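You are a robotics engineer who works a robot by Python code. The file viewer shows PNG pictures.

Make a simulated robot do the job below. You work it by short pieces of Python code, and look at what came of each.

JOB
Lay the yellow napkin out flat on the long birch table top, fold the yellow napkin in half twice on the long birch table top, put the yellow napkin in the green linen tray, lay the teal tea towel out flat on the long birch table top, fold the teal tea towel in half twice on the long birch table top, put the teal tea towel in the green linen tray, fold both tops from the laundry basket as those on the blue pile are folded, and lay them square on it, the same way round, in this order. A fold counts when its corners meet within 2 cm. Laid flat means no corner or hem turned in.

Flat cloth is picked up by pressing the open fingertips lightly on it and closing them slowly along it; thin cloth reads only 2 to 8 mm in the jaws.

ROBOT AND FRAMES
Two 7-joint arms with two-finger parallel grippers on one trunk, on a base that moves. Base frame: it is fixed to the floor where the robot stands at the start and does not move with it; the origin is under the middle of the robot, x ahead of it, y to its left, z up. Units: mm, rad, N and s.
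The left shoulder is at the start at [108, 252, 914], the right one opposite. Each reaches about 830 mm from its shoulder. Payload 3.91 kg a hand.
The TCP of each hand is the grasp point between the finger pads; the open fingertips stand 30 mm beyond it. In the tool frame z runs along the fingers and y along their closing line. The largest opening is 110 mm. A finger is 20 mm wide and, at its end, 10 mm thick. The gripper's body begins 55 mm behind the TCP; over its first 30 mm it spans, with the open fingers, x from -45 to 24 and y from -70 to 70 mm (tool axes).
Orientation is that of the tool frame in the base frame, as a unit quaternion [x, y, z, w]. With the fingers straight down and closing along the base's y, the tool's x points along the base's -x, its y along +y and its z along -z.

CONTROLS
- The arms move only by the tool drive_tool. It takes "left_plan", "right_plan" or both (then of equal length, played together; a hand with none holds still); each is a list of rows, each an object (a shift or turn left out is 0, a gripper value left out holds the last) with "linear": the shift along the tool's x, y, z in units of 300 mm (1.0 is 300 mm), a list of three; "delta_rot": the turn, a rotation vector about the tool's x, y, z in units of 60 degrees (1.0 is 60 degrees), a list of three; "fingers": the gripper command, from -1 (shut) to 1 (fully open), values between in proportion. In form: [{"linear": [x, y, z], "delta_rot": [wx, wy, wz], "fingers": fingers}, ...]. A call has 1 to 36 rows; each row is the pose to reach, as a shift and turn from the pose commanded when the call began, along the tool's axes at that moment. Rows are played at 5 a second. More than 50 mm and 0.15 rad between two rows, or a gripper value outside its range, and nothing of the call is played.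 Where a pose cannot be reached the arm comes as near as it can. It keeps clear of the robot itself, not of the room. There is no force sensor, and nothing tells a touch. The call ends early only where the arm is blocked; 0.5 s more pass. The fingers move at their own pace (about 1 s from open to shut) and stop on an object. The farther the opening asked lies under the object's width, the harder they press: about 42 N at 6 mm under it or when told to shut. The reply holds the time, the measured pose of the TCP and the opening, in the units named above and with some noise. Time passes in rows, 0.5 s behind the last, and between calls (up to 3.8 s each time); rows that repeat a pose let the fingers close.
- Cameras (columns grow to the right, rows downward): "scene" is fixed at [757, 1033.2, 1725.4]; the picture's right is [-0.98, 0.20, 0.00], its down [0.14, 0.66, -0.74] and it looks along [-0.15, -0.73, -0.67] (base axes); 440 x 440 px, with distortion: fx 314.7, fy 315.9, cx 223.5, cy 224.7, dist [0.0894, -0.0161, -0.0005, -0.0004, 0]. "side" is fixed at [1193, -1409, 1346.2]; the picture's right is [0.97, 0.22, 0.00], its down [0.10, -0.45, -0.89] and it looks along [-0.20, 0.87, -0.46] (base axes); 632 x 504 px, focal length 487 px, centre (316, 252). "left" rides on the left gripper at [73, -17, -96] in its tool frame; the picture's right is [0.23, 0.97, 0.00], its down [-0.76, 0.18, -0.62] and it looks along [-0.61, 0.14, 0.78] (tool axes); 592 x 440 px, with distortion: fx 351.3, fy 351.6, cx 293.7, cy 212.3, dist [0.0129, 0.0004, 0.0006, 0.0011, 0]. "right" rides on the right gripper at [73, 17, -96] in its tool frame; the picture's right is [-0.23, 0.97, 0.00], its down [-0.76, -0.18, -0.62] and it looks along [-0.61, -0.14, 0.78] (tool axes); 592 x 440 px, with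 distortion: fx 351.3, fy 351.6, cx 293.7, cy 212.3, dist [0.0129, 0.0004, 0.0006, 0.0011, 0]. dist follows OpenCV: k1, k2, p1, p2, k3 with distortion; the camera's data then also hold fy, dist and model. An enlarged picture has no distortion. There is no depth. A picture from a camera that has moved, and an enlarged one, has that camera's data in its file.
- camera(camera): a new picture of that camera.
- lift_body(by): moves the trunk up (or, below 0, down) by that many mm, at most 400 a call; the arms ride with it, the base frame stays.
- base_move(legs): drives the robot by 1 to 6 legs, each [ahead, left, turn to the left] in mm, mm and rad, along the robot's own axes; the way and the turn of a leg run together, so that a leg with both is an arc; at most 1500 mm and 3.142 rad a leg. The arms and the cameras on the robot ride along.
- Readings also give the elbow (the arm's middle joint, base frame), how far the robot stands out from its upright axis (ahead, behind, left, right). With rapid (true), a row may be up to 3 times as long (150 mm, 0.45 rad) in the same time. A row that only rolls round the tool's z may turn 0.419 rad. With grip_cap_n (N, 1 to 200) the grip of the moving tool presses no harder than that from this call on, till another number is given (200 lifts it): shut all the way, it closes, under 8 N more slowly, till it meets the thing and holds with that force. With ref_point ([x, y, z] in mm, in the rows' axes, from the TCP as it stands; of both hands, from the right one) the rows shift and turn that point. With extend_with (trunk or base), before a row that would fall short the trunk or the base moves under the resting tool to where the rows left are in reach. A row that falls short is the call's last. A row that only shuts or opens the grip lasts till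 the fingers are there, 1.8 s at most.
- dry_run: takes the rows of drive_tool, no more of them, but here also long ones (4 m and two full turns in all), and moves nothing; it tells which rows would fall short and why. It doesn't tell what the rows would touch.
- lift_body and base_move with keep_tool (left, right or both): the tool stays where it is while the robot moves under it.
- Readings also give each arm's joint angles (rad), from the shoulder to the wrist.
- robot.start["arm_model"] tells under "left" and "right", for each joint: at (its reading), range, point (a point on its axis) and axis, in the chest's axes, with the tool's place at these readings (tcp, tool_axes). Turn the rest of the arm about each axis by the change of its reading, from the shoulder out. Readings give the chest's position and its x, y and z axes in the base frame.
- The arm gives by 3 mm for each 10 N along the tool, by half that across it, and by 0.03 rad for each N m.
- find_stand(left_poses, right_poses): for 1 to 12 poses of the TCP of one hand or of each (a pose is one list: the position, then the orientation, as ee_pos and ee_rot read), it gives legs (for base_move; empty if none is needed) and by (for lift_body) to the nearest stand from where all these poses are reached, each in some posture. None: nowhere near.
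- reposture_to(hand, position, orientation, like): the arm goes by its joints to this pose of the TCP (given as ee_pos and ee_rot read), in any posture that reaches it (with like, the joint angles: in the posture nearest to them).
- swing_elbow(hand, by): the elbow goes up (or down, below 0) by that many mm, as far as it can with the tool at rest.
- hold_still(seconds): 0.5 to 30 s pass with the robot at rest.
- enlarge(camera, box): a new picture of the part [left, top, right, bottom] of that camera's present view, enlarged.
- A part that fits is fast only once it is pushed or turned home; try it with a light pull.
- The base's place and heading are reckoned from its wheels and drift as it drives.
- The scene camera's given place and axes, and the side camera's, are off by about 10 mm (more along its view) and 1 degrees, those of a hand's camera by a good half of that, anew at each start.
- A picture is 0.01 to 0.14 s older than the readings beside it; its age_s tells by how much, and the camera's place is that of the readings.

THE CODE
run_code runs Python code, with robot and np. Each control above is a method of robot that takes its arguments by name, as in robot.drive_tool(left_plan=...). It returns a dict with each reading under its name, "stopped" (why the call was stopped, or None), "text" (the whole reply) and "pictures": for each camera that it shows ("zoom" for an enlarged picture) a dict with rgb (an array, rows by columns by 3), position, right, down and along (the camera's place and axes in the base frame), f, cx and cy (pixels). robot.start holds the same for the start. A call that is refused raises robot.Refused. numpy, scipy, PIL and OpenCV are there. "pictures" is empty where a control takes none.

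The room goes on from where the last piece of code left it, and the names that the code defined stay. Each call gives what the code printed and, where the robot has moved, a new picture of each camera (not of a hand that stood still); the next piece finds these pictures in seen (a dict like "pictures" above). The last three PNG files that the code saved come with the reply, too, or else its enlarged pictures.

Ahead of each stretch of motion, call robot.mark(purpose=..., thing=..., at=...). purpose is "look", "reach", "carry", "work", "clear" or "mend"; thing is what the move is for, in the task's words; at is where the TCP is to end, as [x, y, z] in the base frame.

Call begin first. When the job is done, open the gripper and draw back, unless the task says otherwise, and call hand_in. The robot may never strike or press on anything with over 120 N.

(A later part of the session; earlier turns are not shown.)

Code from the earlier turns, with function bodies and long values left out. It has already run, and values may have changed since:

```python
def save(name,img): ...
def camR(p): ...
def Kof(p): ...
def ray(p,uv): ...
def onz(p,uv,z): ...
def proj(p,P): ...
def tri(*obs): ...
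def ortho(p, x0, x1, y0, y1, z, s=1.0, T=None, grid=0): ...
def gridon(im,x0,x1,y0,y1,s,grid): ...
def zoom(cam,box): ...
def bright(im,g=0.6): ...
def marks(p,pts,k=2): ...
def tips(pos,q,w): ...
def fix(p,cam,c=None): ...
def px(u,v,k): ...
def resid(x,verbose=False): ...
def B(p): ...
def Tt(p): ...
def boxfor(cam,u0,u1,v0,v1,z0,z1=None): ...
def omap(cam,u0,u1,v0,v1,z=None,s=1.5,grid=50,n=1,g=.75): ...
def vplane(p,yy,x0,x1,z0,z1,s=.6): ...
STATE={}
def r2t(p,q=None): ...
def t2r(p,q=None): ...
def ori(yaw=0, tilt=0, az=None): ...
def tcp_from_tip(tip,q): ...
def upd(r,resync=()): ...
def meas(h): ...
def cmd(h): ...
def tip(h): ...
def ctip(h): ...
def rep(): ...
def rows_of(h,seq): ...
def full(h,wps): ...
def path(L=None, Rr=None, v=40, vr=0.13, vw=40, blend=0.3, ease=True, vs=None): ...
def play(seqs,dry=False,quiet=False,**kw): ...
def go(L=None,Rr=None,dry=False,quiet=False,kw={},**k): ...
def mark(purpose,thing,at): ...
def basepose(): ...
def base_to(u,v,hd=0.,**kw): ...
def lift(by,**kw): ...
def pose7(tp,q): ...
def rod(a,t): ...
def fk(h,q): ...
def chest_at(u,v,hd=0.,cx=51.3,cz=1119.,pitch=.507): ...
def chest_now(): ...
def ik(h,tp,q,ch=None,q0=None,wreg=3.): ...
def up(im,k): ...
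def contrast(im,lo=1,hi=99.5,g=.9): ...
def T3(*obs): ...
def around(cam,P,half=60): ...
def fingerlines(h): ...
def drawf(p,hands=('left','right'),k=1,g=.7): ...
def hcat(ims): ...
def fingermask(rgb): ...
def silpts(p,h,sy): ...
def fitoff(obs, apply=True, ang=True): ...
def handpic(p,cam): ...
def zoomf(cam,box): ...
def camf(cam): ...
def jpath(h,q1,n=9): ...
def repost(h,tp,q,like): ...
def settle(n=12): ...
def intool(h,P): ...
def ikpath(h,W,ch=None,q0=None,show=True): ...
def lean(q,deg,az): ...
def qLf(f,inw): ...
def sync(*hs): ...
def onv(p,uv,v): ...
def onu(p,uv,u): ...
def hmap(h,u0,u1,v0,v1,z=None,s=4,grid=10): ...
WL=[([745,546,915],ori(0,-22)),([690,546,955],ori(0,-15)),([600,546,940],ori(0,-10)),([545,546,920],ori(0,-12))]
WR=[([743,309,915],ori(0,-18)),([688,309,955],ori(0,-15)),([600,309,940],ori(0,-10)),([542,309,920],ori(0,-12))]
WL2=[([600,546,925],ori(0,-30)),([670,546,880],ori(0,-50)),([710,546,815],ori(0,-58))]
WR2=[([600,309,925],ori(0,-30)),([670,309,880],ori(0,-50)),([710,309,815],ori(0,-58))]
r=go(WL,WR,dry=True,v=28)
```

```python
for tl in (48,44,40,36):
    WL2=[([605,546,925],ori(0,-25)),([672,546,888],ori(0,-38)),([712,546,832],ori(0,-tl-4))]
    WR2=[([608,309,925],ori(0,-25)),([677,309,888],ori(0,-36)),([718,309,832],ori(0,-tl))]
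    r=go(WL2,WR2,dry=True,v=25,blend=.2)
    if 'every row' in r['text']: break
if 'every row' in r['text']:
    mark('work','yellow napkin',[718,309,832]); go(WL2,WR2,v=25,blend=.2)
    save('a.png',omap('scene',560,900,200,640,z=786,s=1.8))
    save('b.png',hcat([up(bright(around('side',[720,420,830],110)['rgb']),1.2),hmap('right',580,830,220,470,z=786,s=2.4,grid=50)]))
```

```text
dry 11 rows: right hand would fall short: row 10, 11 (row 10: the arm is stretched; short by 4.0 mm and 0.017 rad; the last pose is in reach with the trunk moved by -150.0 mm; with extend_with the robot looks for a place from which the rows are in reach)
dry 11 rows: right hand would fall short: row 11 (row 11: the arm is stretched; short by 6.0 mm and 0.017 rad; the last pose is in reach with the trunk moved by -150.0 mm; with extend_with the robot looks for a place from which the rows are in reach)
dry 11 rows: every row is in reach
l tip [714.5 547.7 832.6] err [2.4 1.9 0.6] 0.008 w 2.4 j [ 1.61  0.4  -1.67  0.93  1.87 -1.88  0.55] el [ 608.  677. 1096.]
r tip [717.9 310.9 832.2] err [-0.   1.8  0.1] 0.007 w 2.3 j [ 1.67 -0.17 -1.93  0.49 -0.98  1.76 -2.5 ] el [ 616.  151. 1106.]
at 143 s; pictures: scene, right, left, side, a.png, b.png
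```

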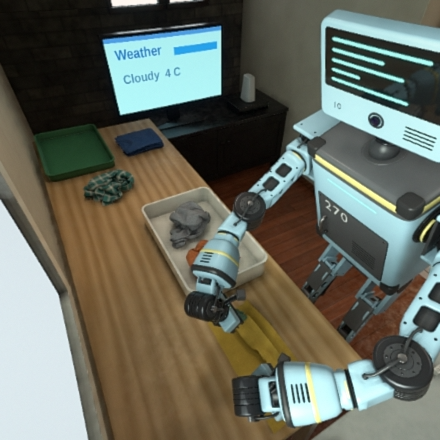

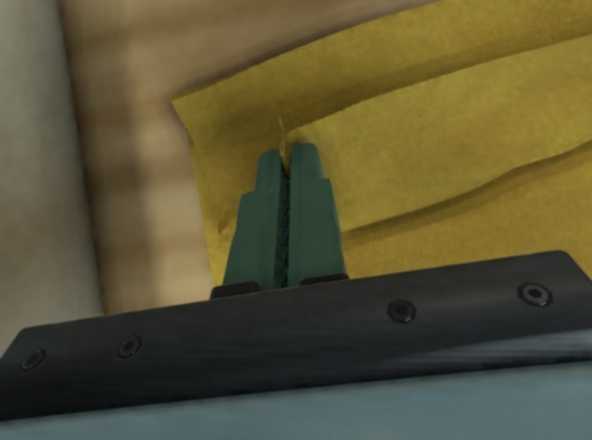

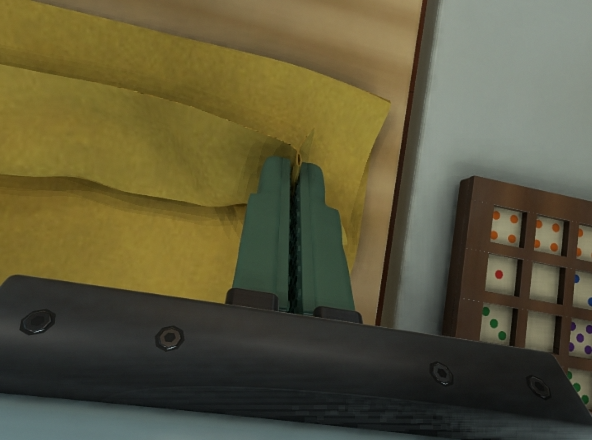

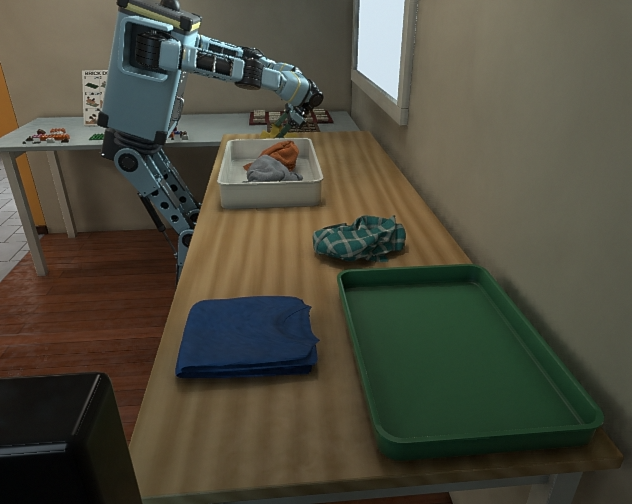

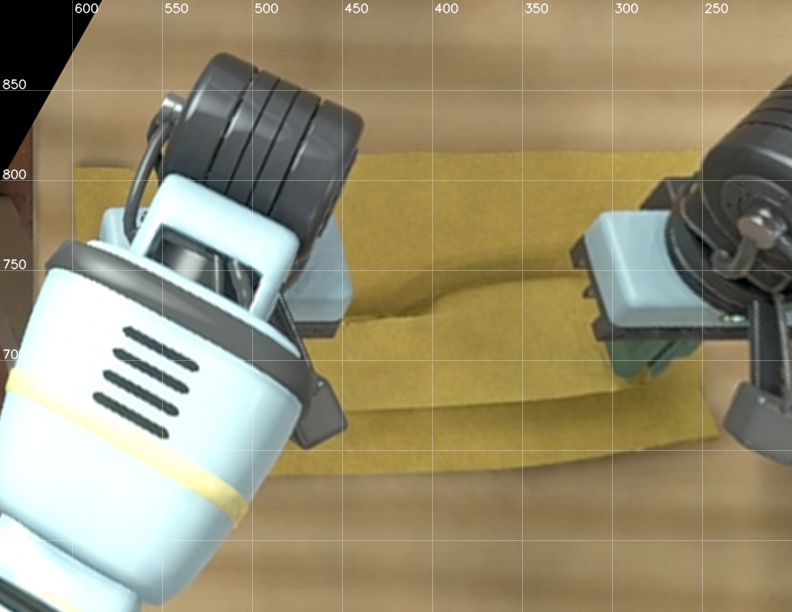

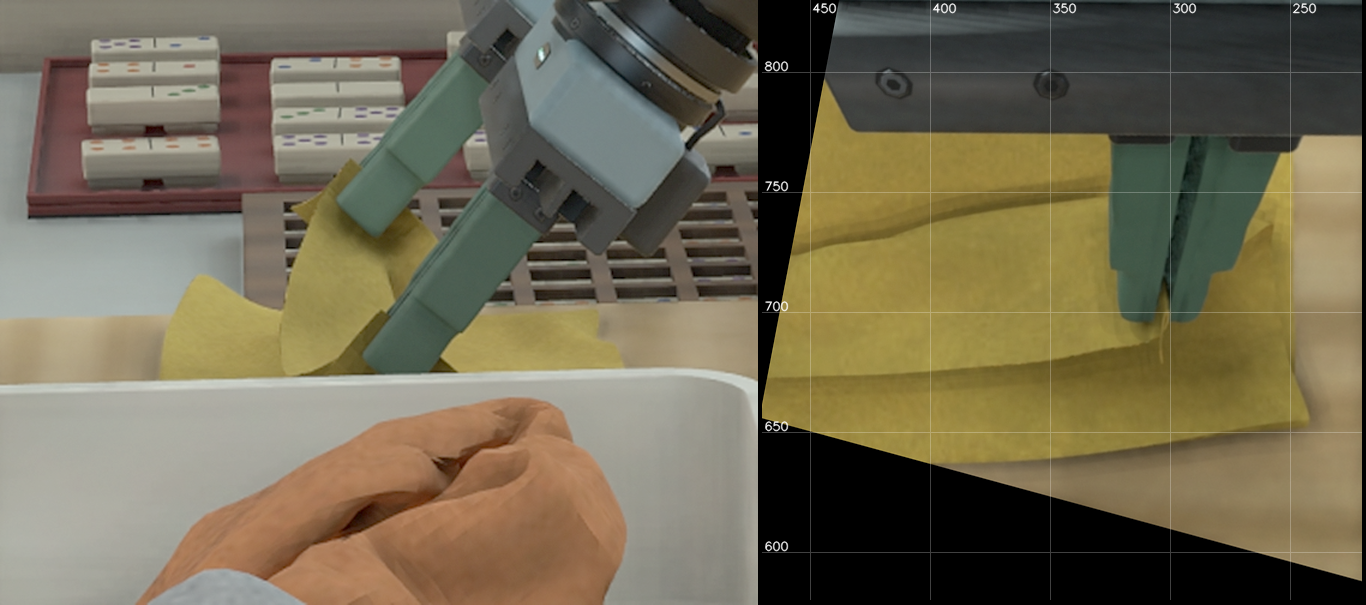

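```python
def qin(s,yaw,back,inw): return lean(lean(ori(s*yaw),back,180),inw,90*s)   # s=+1 right hand, -1 left hand
for yaw,back,inw in [(45,30,25),(60,20,25),(45,40,40),(30,45,45),(60,30,45),(75,20,40),(20,50,50)]:
    q=qin(1,yaw,back,inw); x,e,el=ik('right',[745,303,835],q); x2,e2,el2=ik('left',[740,552,835],qin(-1,yaw,back,inw))
    print(yaw,back,inw,'fwd',q.apply([-1,0,0]).round(2),'z',q.apply([0,0,1]).round(2),'cam',(q.apply([73,17,-126])+[745,303,835]).round(),x.round(2),round(e,1),'|',x2.round(2),round(e2,1))
```

```text
45 30 25 fwd [ 0.61  0.79 -0.02] z [-0.5   0.37 -0.78] cam [753. 208. 946.] [ 1.39  0.27 -1.2   1.25 -1.57  1.57 -2.95] 52.4 | [ 1.62  0.62 -1.63  1.08  2.05 -1.58 -0.52] 0.0
60 20 25 fwd [0.47 0.86 0.21] z [-0.34  0.4  -0.85] cam [740. 196. 935.] [ 1.59  0.4  -1.57  1.53 -1.57  1.18 -2.95] 65.9 | [ 1.62  0.75 -1.63  1.32  1.98 -1.38 -0.68] 0.0
45 40 40 fwd [0.54 0.83 0.11] z [-0.64  0.49 -0.59] cam [777. 184. 915.] [ 1.22  0.25 -0.92  1.26 -1.57  1.67 -2.95] 97.1 | [ 1.56  0.44 -1.64  0.62  2.24 -1.84 -0.9 ] 0.0
30 45 45 fwd [ 0.61  0.79 -0.08] z [-0.71  0.5  -0.5 ] cam [783. 189. 918.] [ 1.19  0.15 -0.78  1.05 -1.57  1.82 -2.95] 78.2 | [ 1.61  0.25 -2.27  0.3   2.81 -1.96 -0.92] 5.0
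60 30 45 fwd [0.43 0.79 0.44] z [-0.5   0.61 -0.61] cam [764. 169. 892.] [ 1.43  0.48 -1.39  1.62 -1.57  1.09 -2.95] 122.2 | [ 1.55  0.63 -1.63  0.91  2.32 -1.6  -1.13] 0.0
75 20 40 fwd [0.24 0.8  0.55] z [-0.34  0.6  -0.72] cam [755. 168. 892.] [ 1.98  0.23 -2.52  1.3  -2.81 -0.76 -1.7 ] 48.9 | [ 1.57  0.78 -1.62  1.21  2.23 -1.35 -1.22] 0.0
20 50 50 fwd [ 0.6   0.77 -0.2 ] z [-0.77  0.49 -0.41] cam [794. 192. 917.] [ 1.2   0.09 -0.7   0.9  -1.57  1.9  -2.95] 73.5 | [ 1.62  0.27 -2.26  0.36  2.81 -1.96 -0.79] 21.6
at 143 s; pictures: none, as the robot has not moved
```

```python
sync('left','right')
for yr in (55,50,45,40):
    WL=[([735,553,850],qin(-1,65,15,10))]; WR=[([738,303,850],qin(1,yr,8,0))]
    r=go(WL,WR,dry=True,v=20)
    if 'every row' in r['text']: break
print(yr)
if 'every row' in r['text']:
    go(WL,WR,v=20)
    save('a.png',omap('scene',560,900,200,640,z=786,s=1.8))
    save('b.png',hcat([up(bright(around('side',[720,420,830],110)['rgb']),1.2)]))
```

```text
dry 12 rows: every row is in reach
55
l tip [732.8 546.5 851.8] err [-2.3 -6.4  1.8] 0.010 w 2.4 j [ 1.61  0.75 -1.52  1.52  1.66 -1.47 -0.43] el [ 558.  779. 1118.]
r tip [737.4 305.7 850.6] err [-0.7  2.4  0.6] 0.012 w 2.3 j [ 1.9   0.15 -1.94  1.37 -1.37  1.24 -2.94] el [ 641.   46. 1177.]
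at 146 s; pictures: scene, right, left, side, a.png, b.png
```

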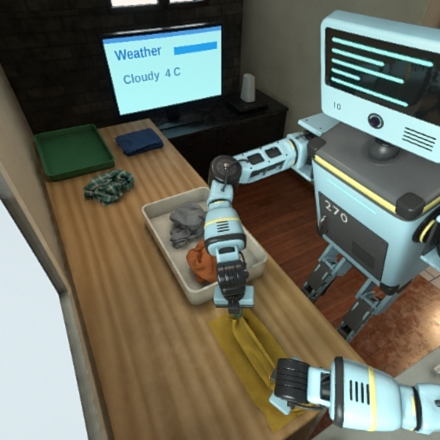

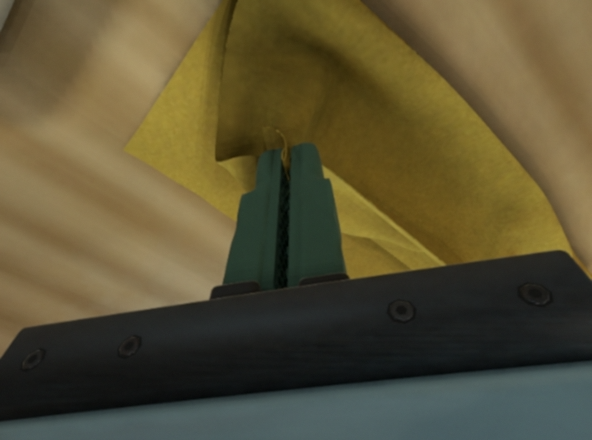

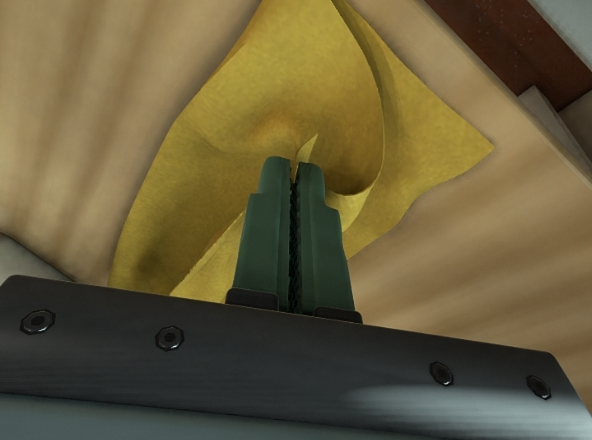

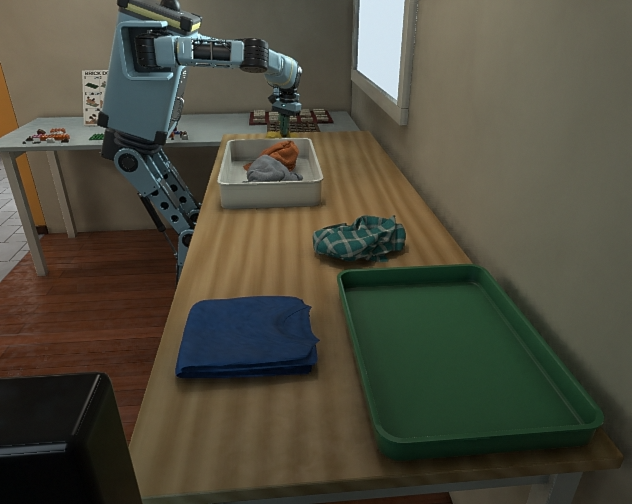

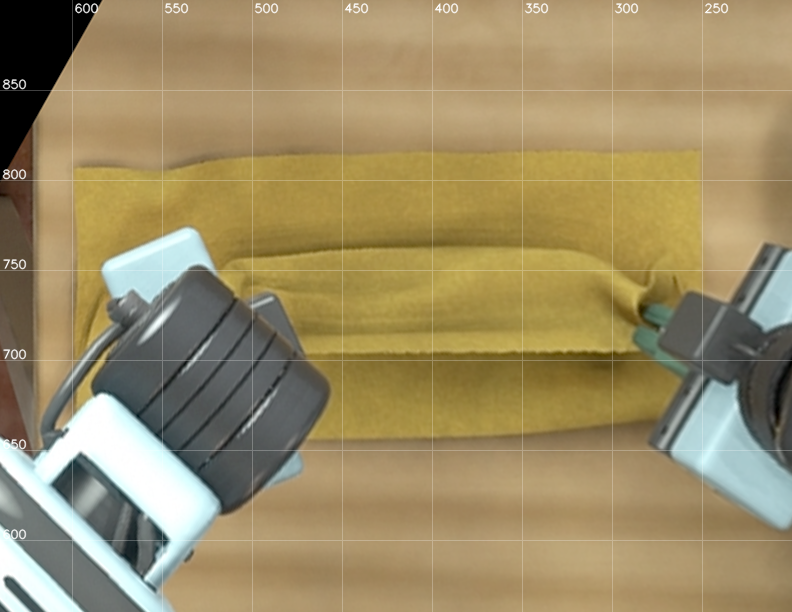

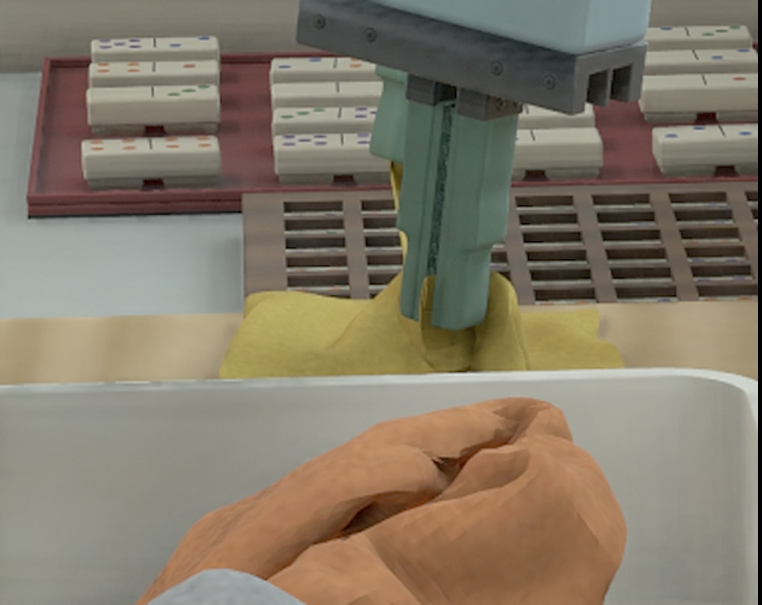

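```python
qa=qin(-1,70,10,10); qb=qin(1,62,8,0); qb2=qin(1,50,8,0)
WL=[([700,548,935],qa),([640,548,948],qa),([607,548,922],qa),([665,548,925],qa),([735,548,880],qa),([762,548,845],qa)]
WR=[([703,304,935],qb),([643,304,948],qb),([612,304,922],qb),([670,304,925],qb),([740,304,880],qin(1,55,8,0)),([768,304,845],qb2)]
r=go(WL,WR,dry=True,v=28,blend=.12)
if 'every row' in r['text']:
    go(WL,WR,v=28,blend=.12)
    save('a.png',omap('scene',560,900,200,640,z=786,s=1.8))
    save('b.png',hcat([hmap('left',580,850,380,630,z=786,s=2.4,grid=50),hmap('right',580,850,220,470,z=786,s=2.4,grid=50)]))
```

```text
dry 15 rows: every row is in reach
l tip [761.8 543.3 845. ] err [-0.1 -4.6 -0.1] 0.009 w 2.4 j [ 1.6   0.72 -1.51  1.47  1.6  -1.42 -0.53] el [ 562.  768. 1116.]
r tip [769.2 305.4 846.8] err [1.1 1.3 1.8] 0.009 w 2.3 j [ 1.87  0.1  -1.94  1.19 -1.35  1.27 -2.97] el [ 638.   62. 1169.]
at 150 s; pictures: scene, right, left, side, a.png, b.png
```

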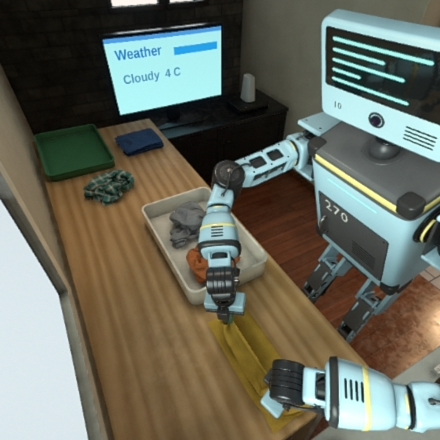

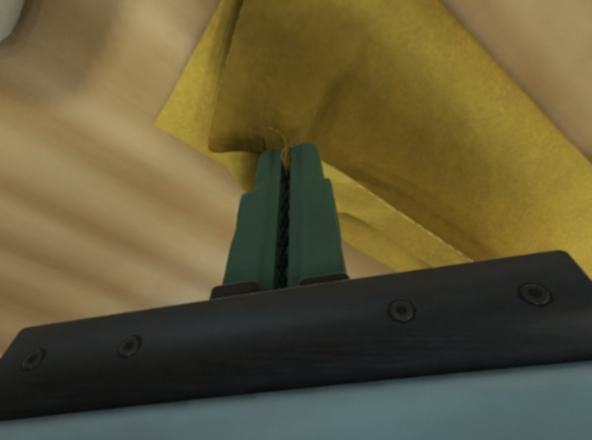

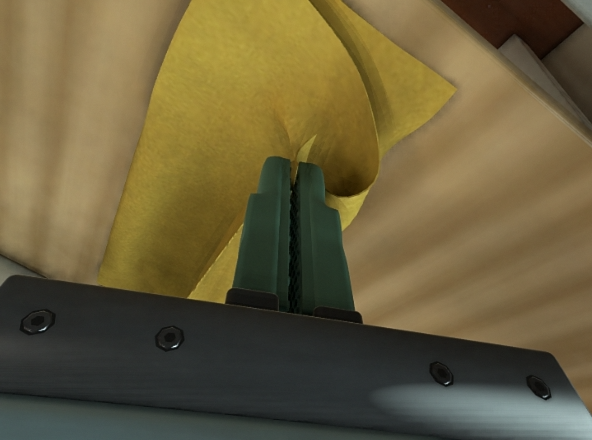

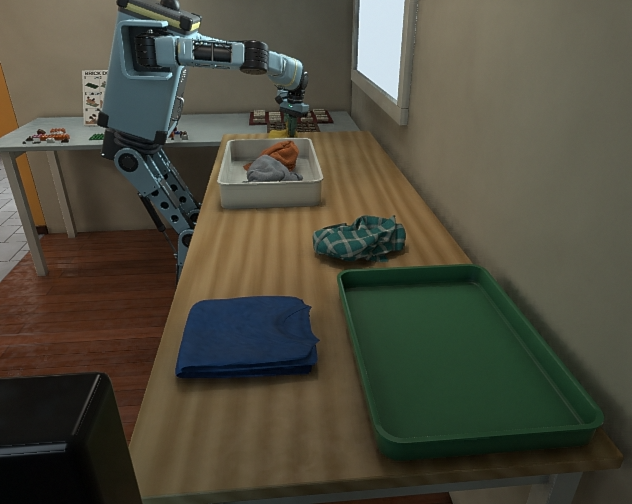

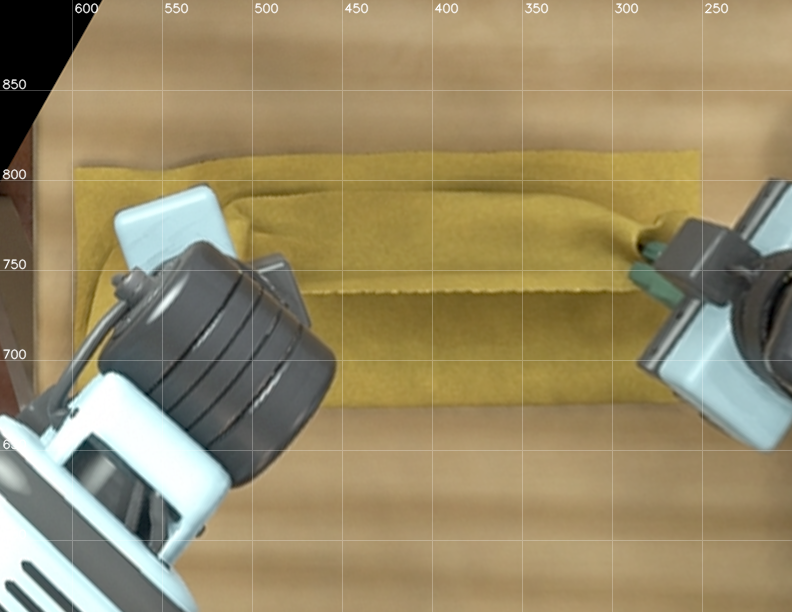

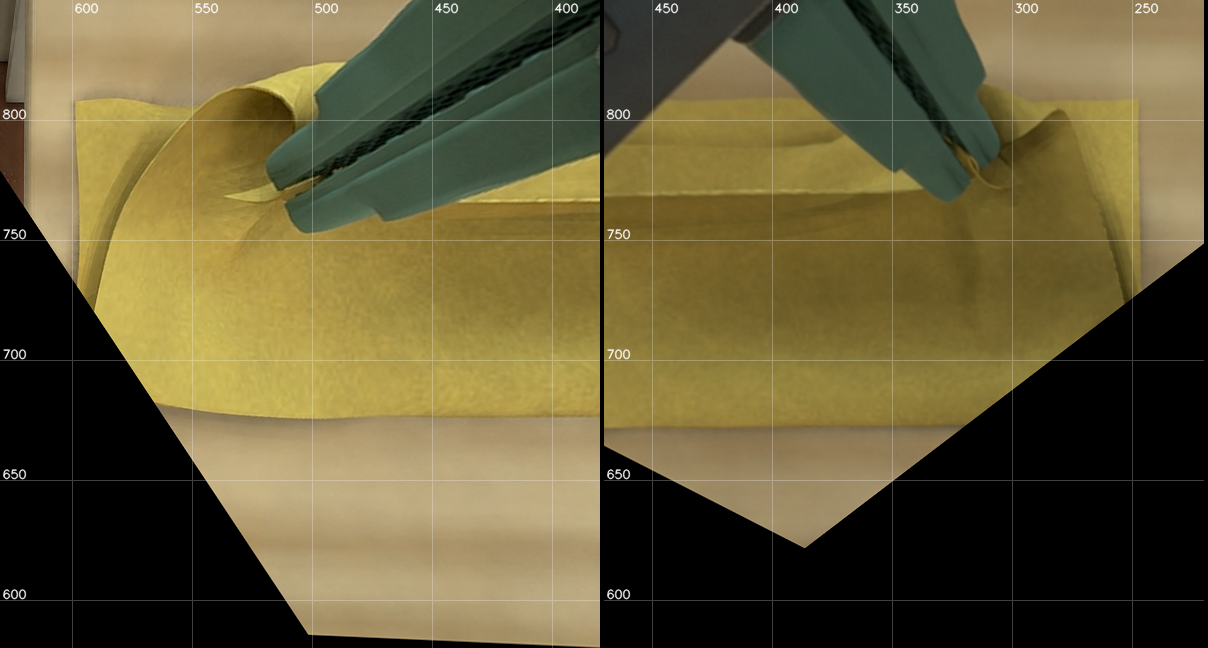

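```python
WL=[([730,544,905],qin(-1,45,10,5)),([655,544,950],qin(-1,15,8,0)),([560,545,895],ori(0,-8)),([502,546,820],ori(0,-8)),([490,546,786],ori(0,-8))]
WR=[([735,307,905],qin(1,35,8,0)),([660,308,950],qin(1,12,8,0)),([565,309,895],ori(0,-5)),([507,309,820],ori(0,-3)),([496,309,786],ori(0,-3))]
r=go(WL,WR,dry=True,v=30,blend=.15)
if 'every row' in r['text']:
    mark('mend','yellow napkin',[496,309,786]); go(WL,WR,v=30,blend=.15)
    WL=[([490,562,787],None,34),([495,572,815],lean(ori(-35),15,-90),42),([503,582,825],ori(-90,20),42)]
    WR=[([496,293,787],None,34),([500,282,815],ori(-35),42),([508,270,825],ori(-90,0),42)]
    r=go(WL,WR,dry=True,vw=14,blend=.1)
    if 'every row' in r['text']: go(WL,WR,vw=14,blend=.1)
    save('a.png',omap('scene',430,880,200,640,z=781,s=1.6))
    save('b.png',hcat([hmap('left',440,580,520,640,grid=20),hmap('right',440,580,210,330,grid=20)]))
```

```text
dry 17 rows: every row is in reach
l tip [487.1 545.5 785.1] err [-2.8 -0.6 -0.9] 0.008 w 2.4 j [ 1.4   1.01 -1.81  2.4   1.01 -1.36  1.46] el [ 472.  835. 1088.]
r tip [497.1 309.4 787.1] err [1.  0.4 1.1] 0.002 w 2.3 j [ 1.92  0.   -2.23  2.11 -1.91  0.98 -0.95] el [ 640.   88. 1178.]
dry 17 rows: every row is in reach
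l tip [502.1 582.2 824.7] err [-0.9  0.2 -0.3] 0.004 w 42.5 j [ 1.49  1.46 -1.85  2.46  1.15 -0.88 -0.55] el [ 361.  897. 1162.]
r tip [509.1 268.8 825. ] err [ 1.1 -1.1  0. ] 0.003 w 42.4 j [ 1.81  0.27 -2.04  2.27 -1.99  1.27  0.53] el [ 628.    4. 1147.]
at 157 s; pictures: scene, right, left, side, a.png, b.png
```

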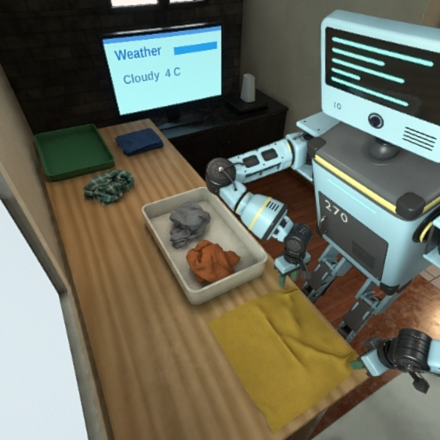

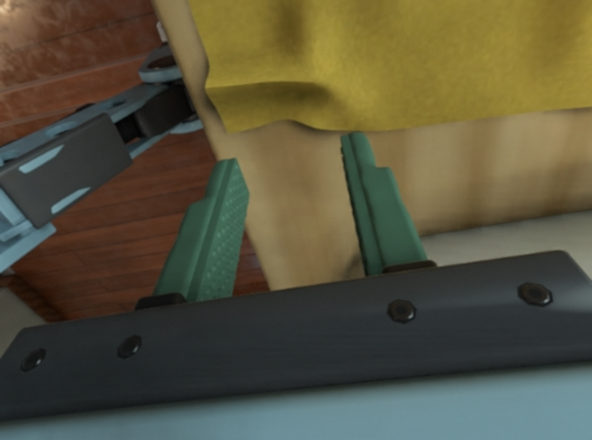

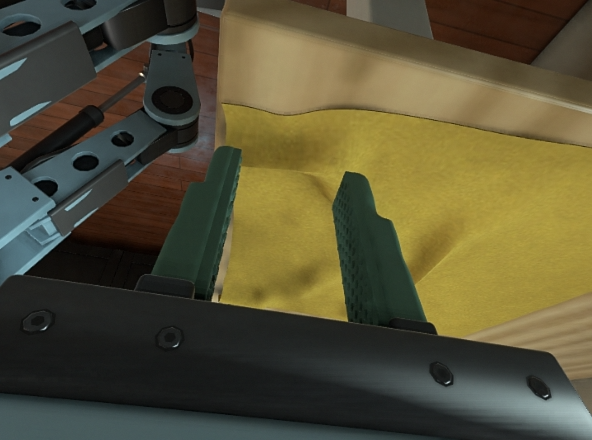

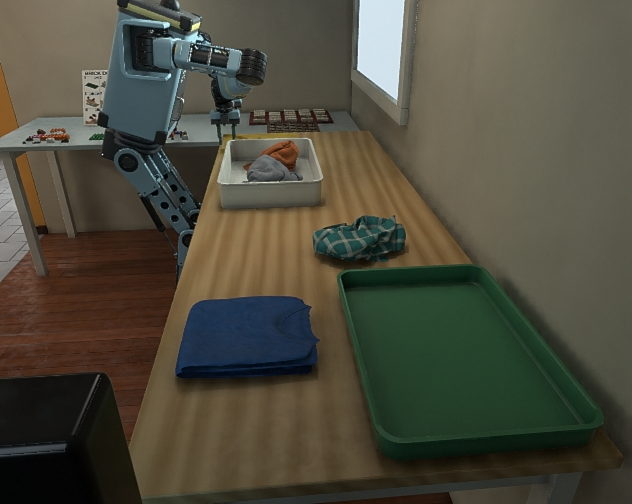

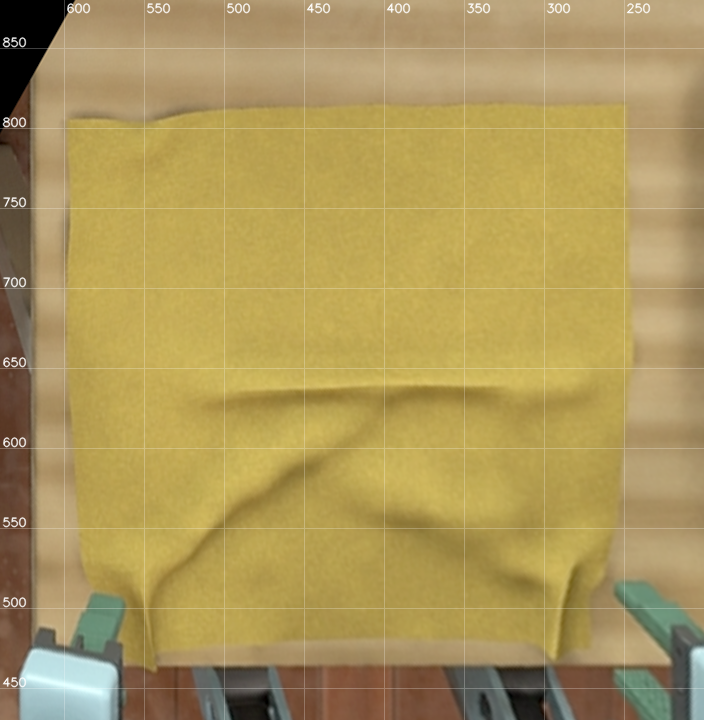

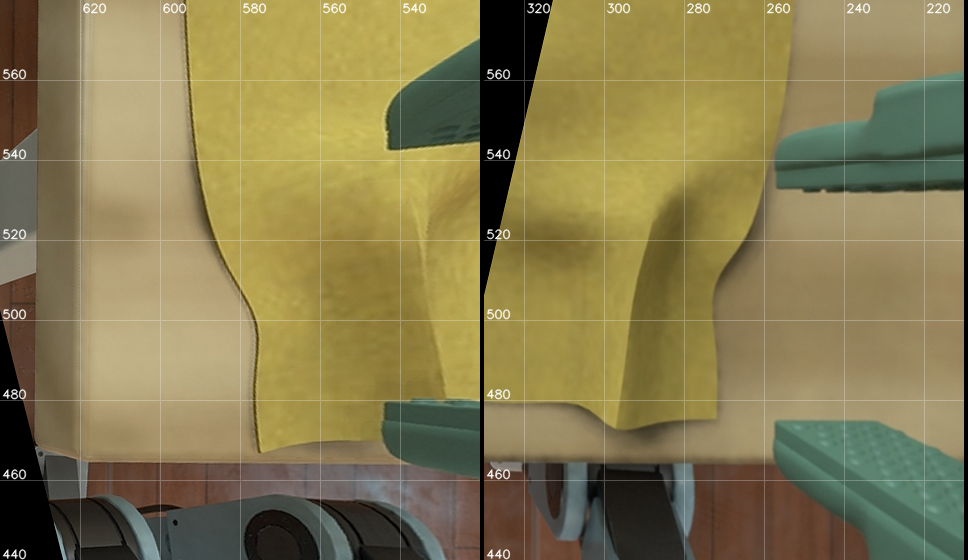

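```python
sync('left','right')
qL=ori(-90,20); qR=ori(-90,0)
mark('reach','yellow napkin',[503,262,780])
WL=[([497,562,805],qL,42),([497,562,781.5],qL,42),([499,585,781.5],qL,42)]
WR=[([503,280,805],qR,42),([503,280,778],qR,42),([503,262,778],qR,42)]
r=go(WL,WR,dry=True)
if 'every row' in r['text']:
    go(WL,WR,vs=[25,10,9],blend=0)
    go(L=[([504,585,781.5],None,22)],Rr=[([508,262,778],None,22)],vw=4,ease=False,blend=0)
    save('a.png',hcat([up(bright(around(h,tip(h),50)['rgb']),1.2) for h in('left','right')]))
```

```text
dry 2 rows: every row is in reach
l tip [498.6 582.5 784.6] err [-0.4 -2.3  3. ] 0.007 w 42.5 j [ 1.5   1.4  -1.99  2.38  1.05 -0.77 -0.52] el [ 377.  891. 1150.]
r tip [503.  263.5 781.6] err [-0.   1.2  3.6] 0.009 w 42.4 j [ 1.73  0.26 -2.13  2.22 -2.11  1.22  0.54] el [ 627.    6. 1119.]
l tip [501.5 583.1 784.2] err [-2.4 -1.8  2.7] 0.006 w 20.9 j [ 1.5   1.39 -1.98  2.36  1.07 -0.78 -0.53] el [ 378.  893. 1149.]
r tip [505.6 264.5 780.8] err [-2.4  2.5  2.8] 0.010 w 21.3 j [ 1.74  0.26 -2.13  2.21 -2.1   1.22  0.52] el [ 629.    9. 1122.]
at 161 s; pictures: scene, right, left, side, a.png
```

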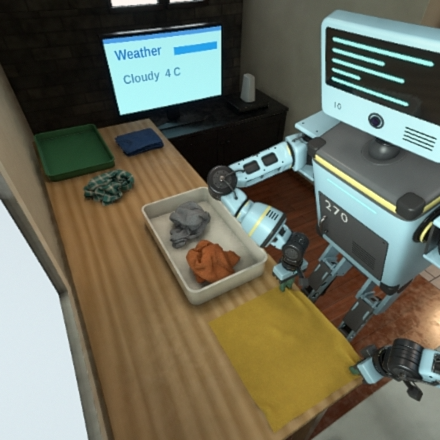

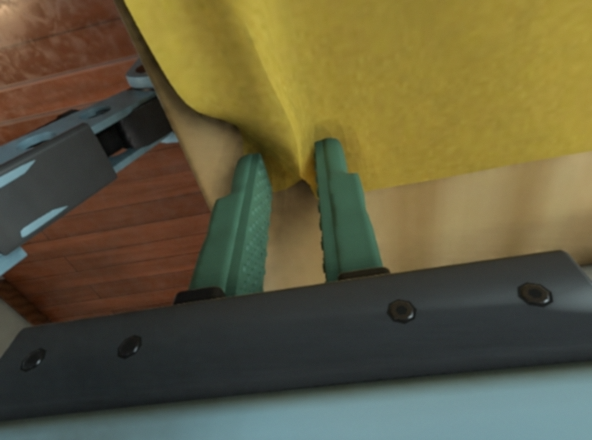

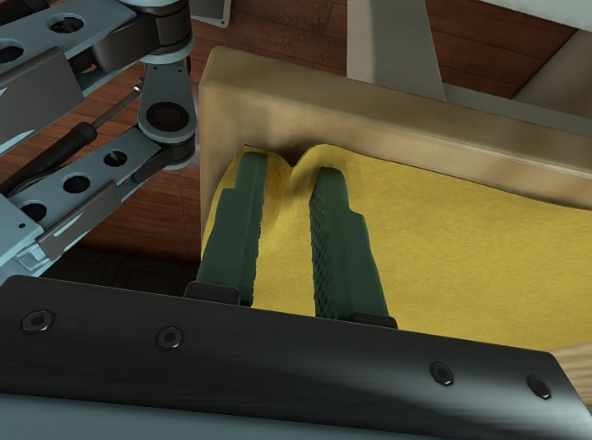

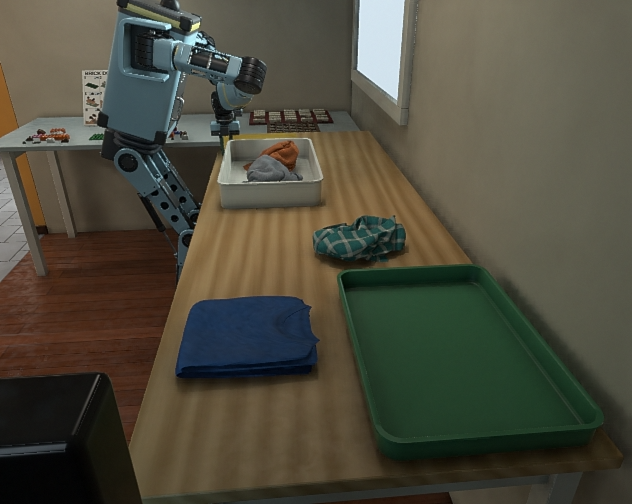

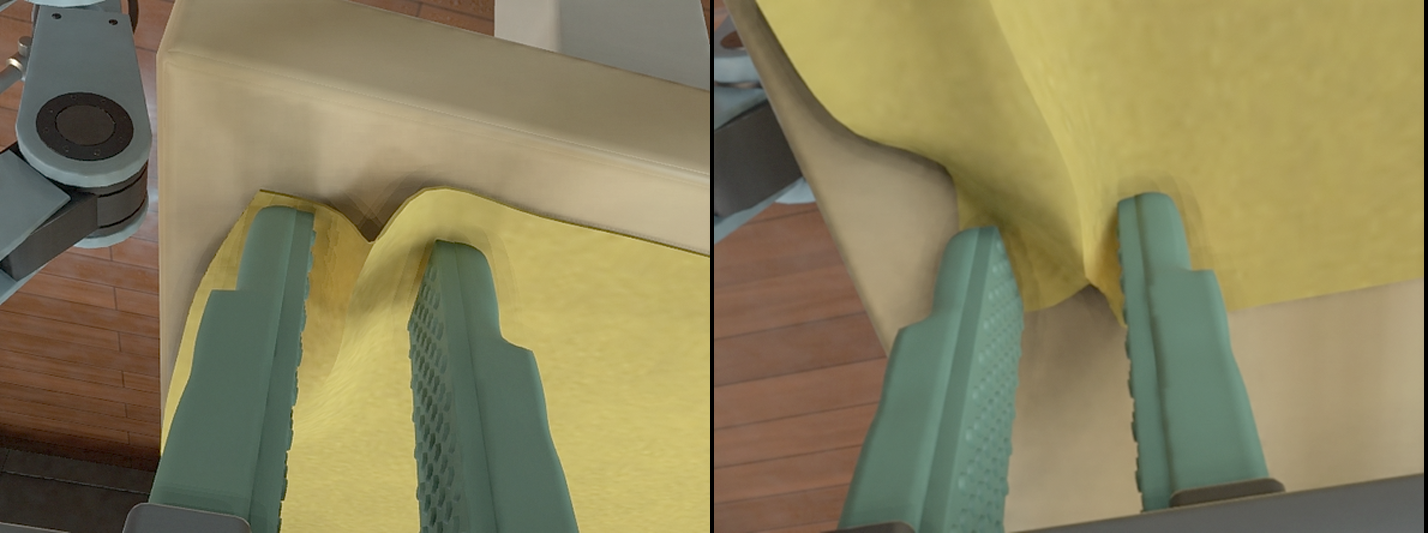

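```python
go(L=[([508,585,782],None,0)],Rr=[([512,262,778.5],None,0)],vw=5,ease=False,blend=0)
def qb(back,inw=0): return lean(ori(-90,inw),back,180)
if min(STATE['left_grip_width'],STATE['right_grip_width'])>1:
    mark('work','yellow napkin',[750,262,808])
    WL=[([512,584,825],qb(0,20)),([555,583,885],qb(0,15)),([630,583,905],qb(10,10)),([700,583,868],qb(22,8)),([738,583,812],qb(30,8))]
    WR=[([517,263,825],qb(0)),([562,263,885],qb(0)),([637,263,905],qb(10)),([708,263,868],qb(22)),([746,263,812],qb(30))]
    r=go(WL,WR,dry=True,v=28,blend=.15)
    if 'every row' in r['text']:
        go(WL,WR,v=28,blend=.15)
        save('a.png',omap('scene',560,880,200,640,z=786,s=1.8))
        save('b.png',hcat([hmap('left',580,850,380,630,z=786,s=2.4,grid=50),hmap('right',580,850,220,470,z=786,s=2.4,grid=50)]))
```

```text
l tip [507.6 584.  785.1] err [-0.3 -1.1  3.1] 0.004 w 2.3 j [ 1.5   1.38 -1.97  2.36  1.07 -0.78 -0.53] el [ 379.  893. 1149.]
r tip [510.7 262.8 781.1] err [-1.3  0.8  2.6] 0.006 w 2.2 j [ 1.74  0.27 -2.12  2.2  -2.09  1.21  0.5 ] el [ 627.    3. 1123.]
dry 14 rows: every row is in reach
l tip [737.6 579.4 811.9] err [-0.4 -3.5 -0.1] 0.003 w 2.3 j [ 1.66  0.58 -1.74  1.09  1.9  -1.58 -1.07] el [ 584.  729. 1118.]
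r tip [746.5 263.5 811.5] err [ 0.4  0.6 -0.5] 0.004 w 2.2 j [ 1.68  0.03 -1.83  0.76 -1.2   1.61 -0.87] el [ 630.   87. 1110.]
at 171 s; pictures: scene, right, left, side, a.png, b.png
```

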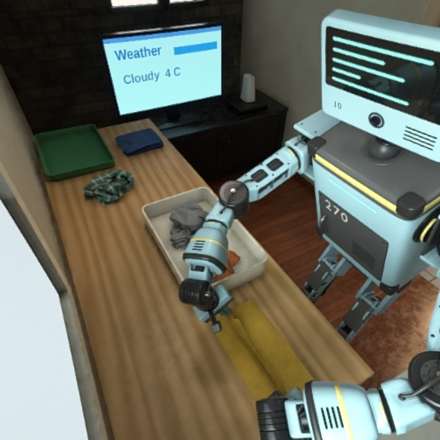

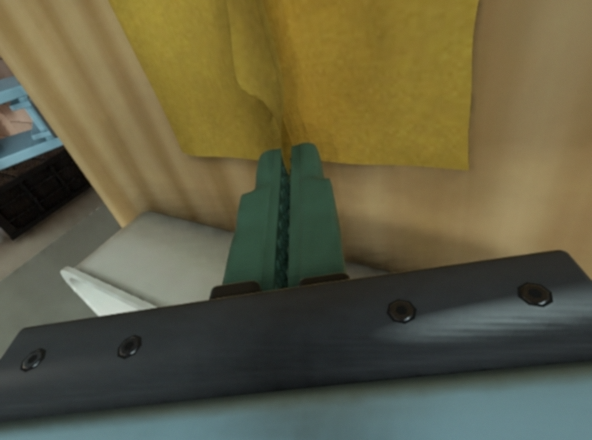

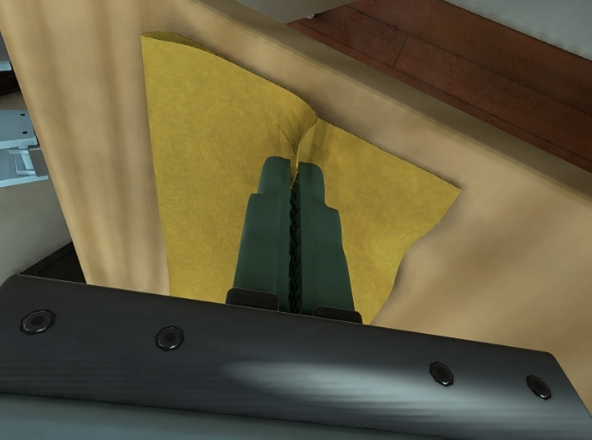

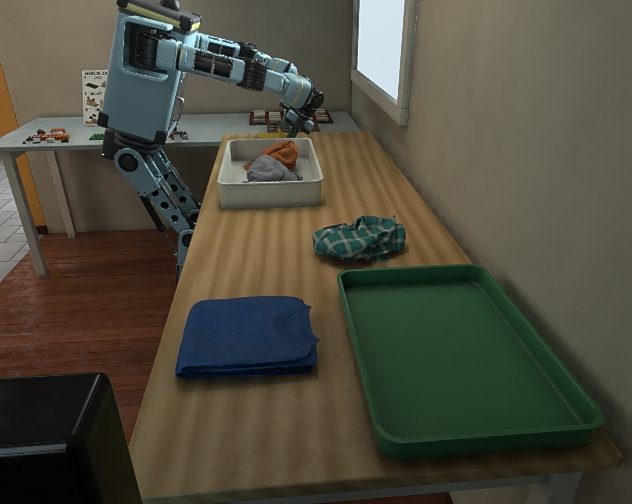

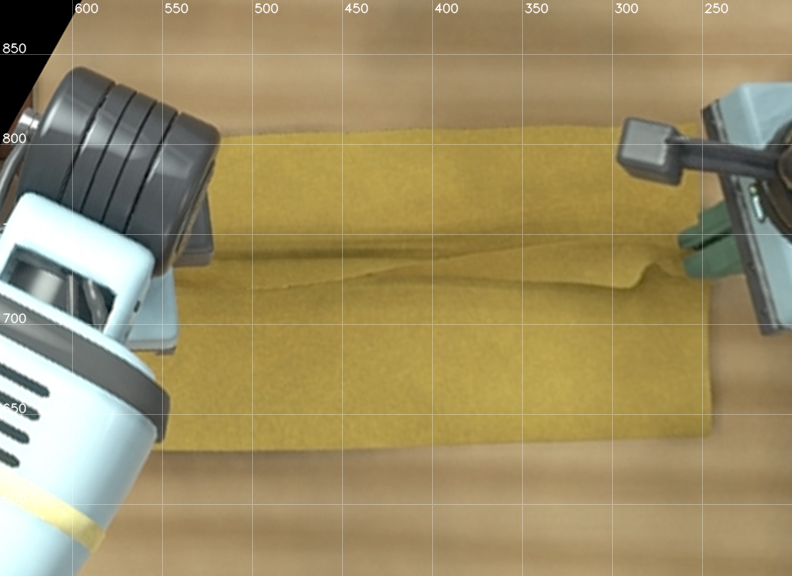

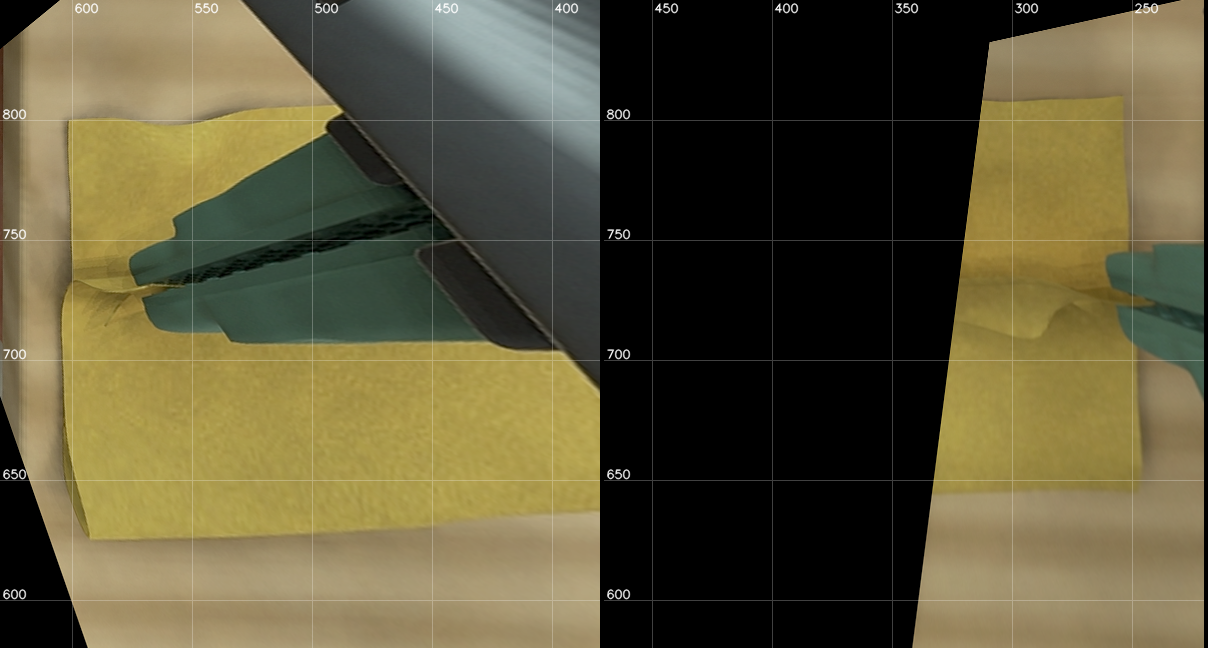

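```python
WL=[([748,584,806],qb(18,4),20),([782,586,795],qb(0,0),40)]
WR=[([756,263,806],qb(18),20),([790,263,795],qb(0),40)]
go(WL,WR,v=12,vw=10,blend=.1)
save('a.png',omap('scene',560,880,200,640,z=784,s=1.8))
save('b.png',hcat([up(bright(around(h,tip(h)+[-10,0,0],60)['rgb']),1.2) for h in('left','right')]))
```

```text
l tip [782.4 585.5 795.2] err [ 0.3 -0.7  0.2] 0.005 w 40.0 j [ 1.72  0.72 -1.84  1.49  1.44 -1.17 -0.75] el [ 569.  769. 1136.]
r tip [790.8 263.4 795.9] err [0.8 0.4 0.9] 0.006 w 40.2 j [ 1.79  0.19 -1.96  1.25 -1.56  1.14 -0.49] el [ 634.   32. 1144.]
at 173 s; pictures: scene, right, left, side, a.png, b.png
```

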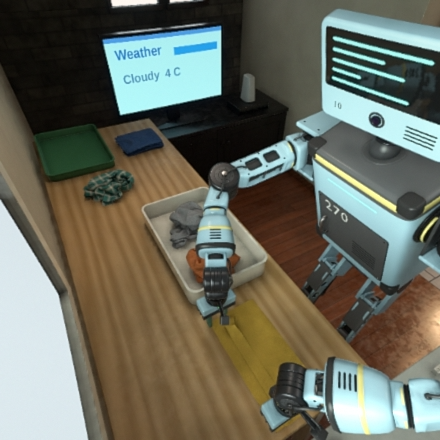

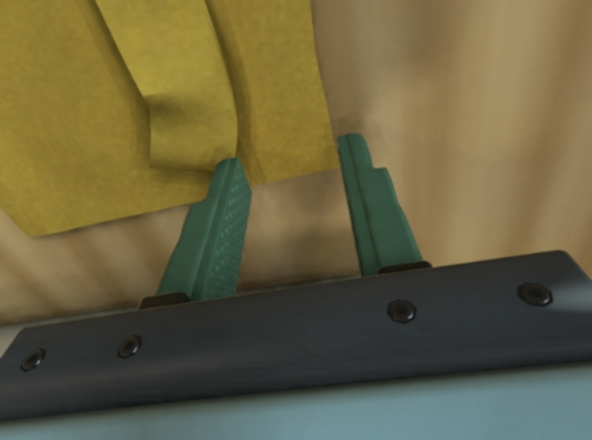

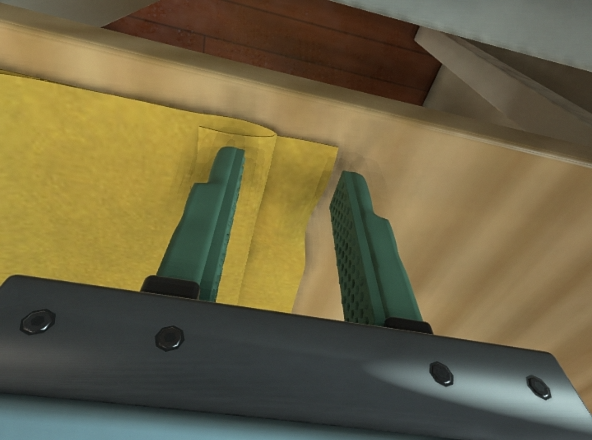

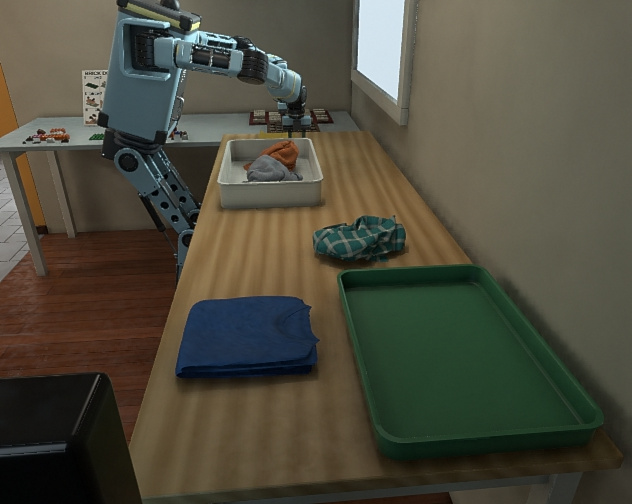

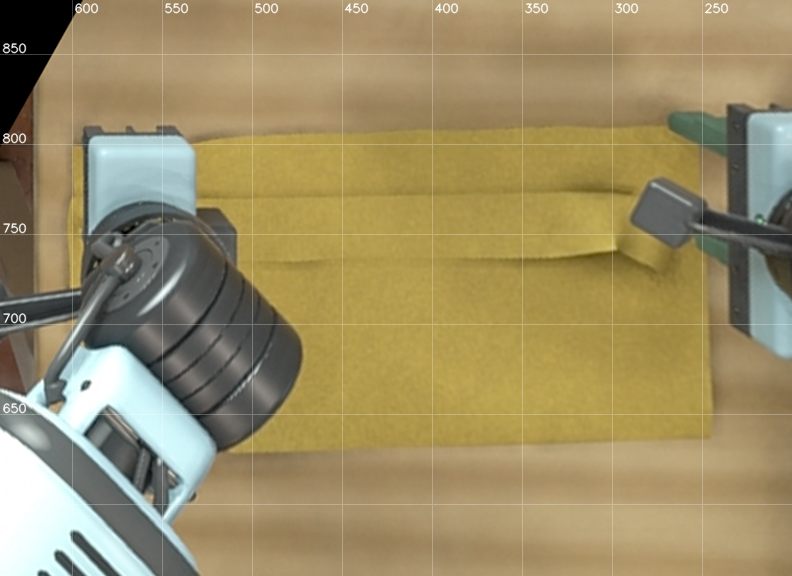

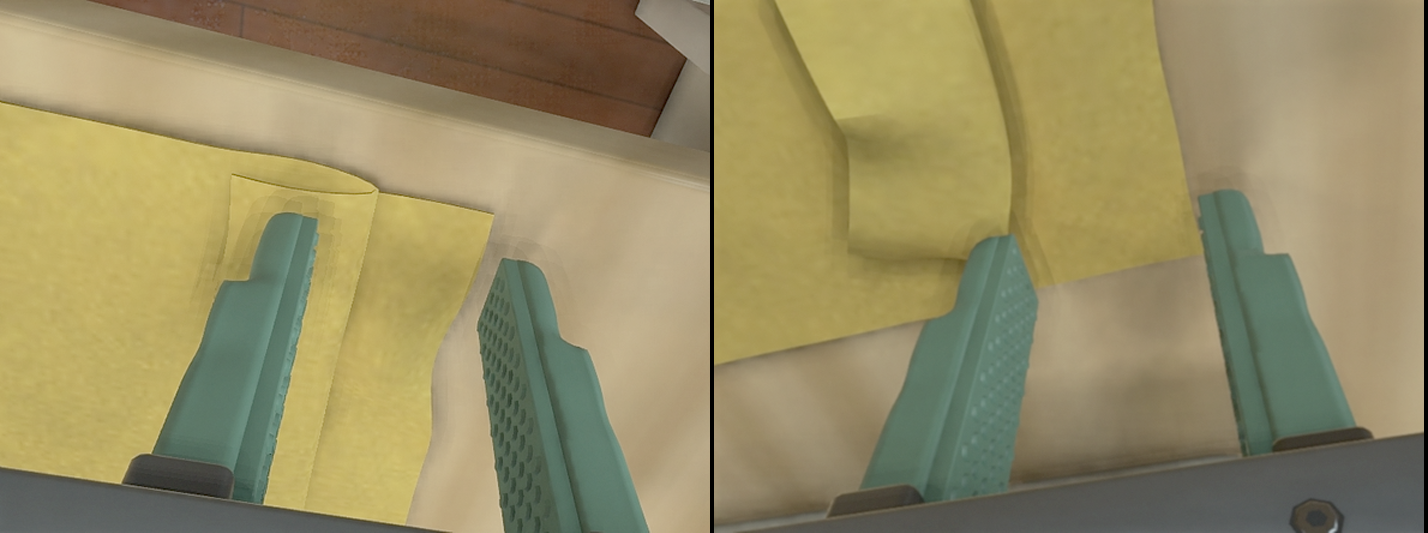

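```python
hr=around('right',[745,290,790],45); hl=around('left',[745,570,790],60); sr=around('scene',[745,320,790],60); sl=around('scene',[745,500,790],60); sd=around('side',[750,500,790],50)
save('a.png',hcat([up(contrast(hr['rgb']),1.2),up(contrast(sr['rgb']),1.2),up(contrast(sl['rgb']),1.2)]))
save('b.png',hcat([up(contrast(hl['rgb']),1.2),up(contrast(sd['rgb']),1.2)]))
```

```text
at 173 s; pictures: a.png, b.png
```

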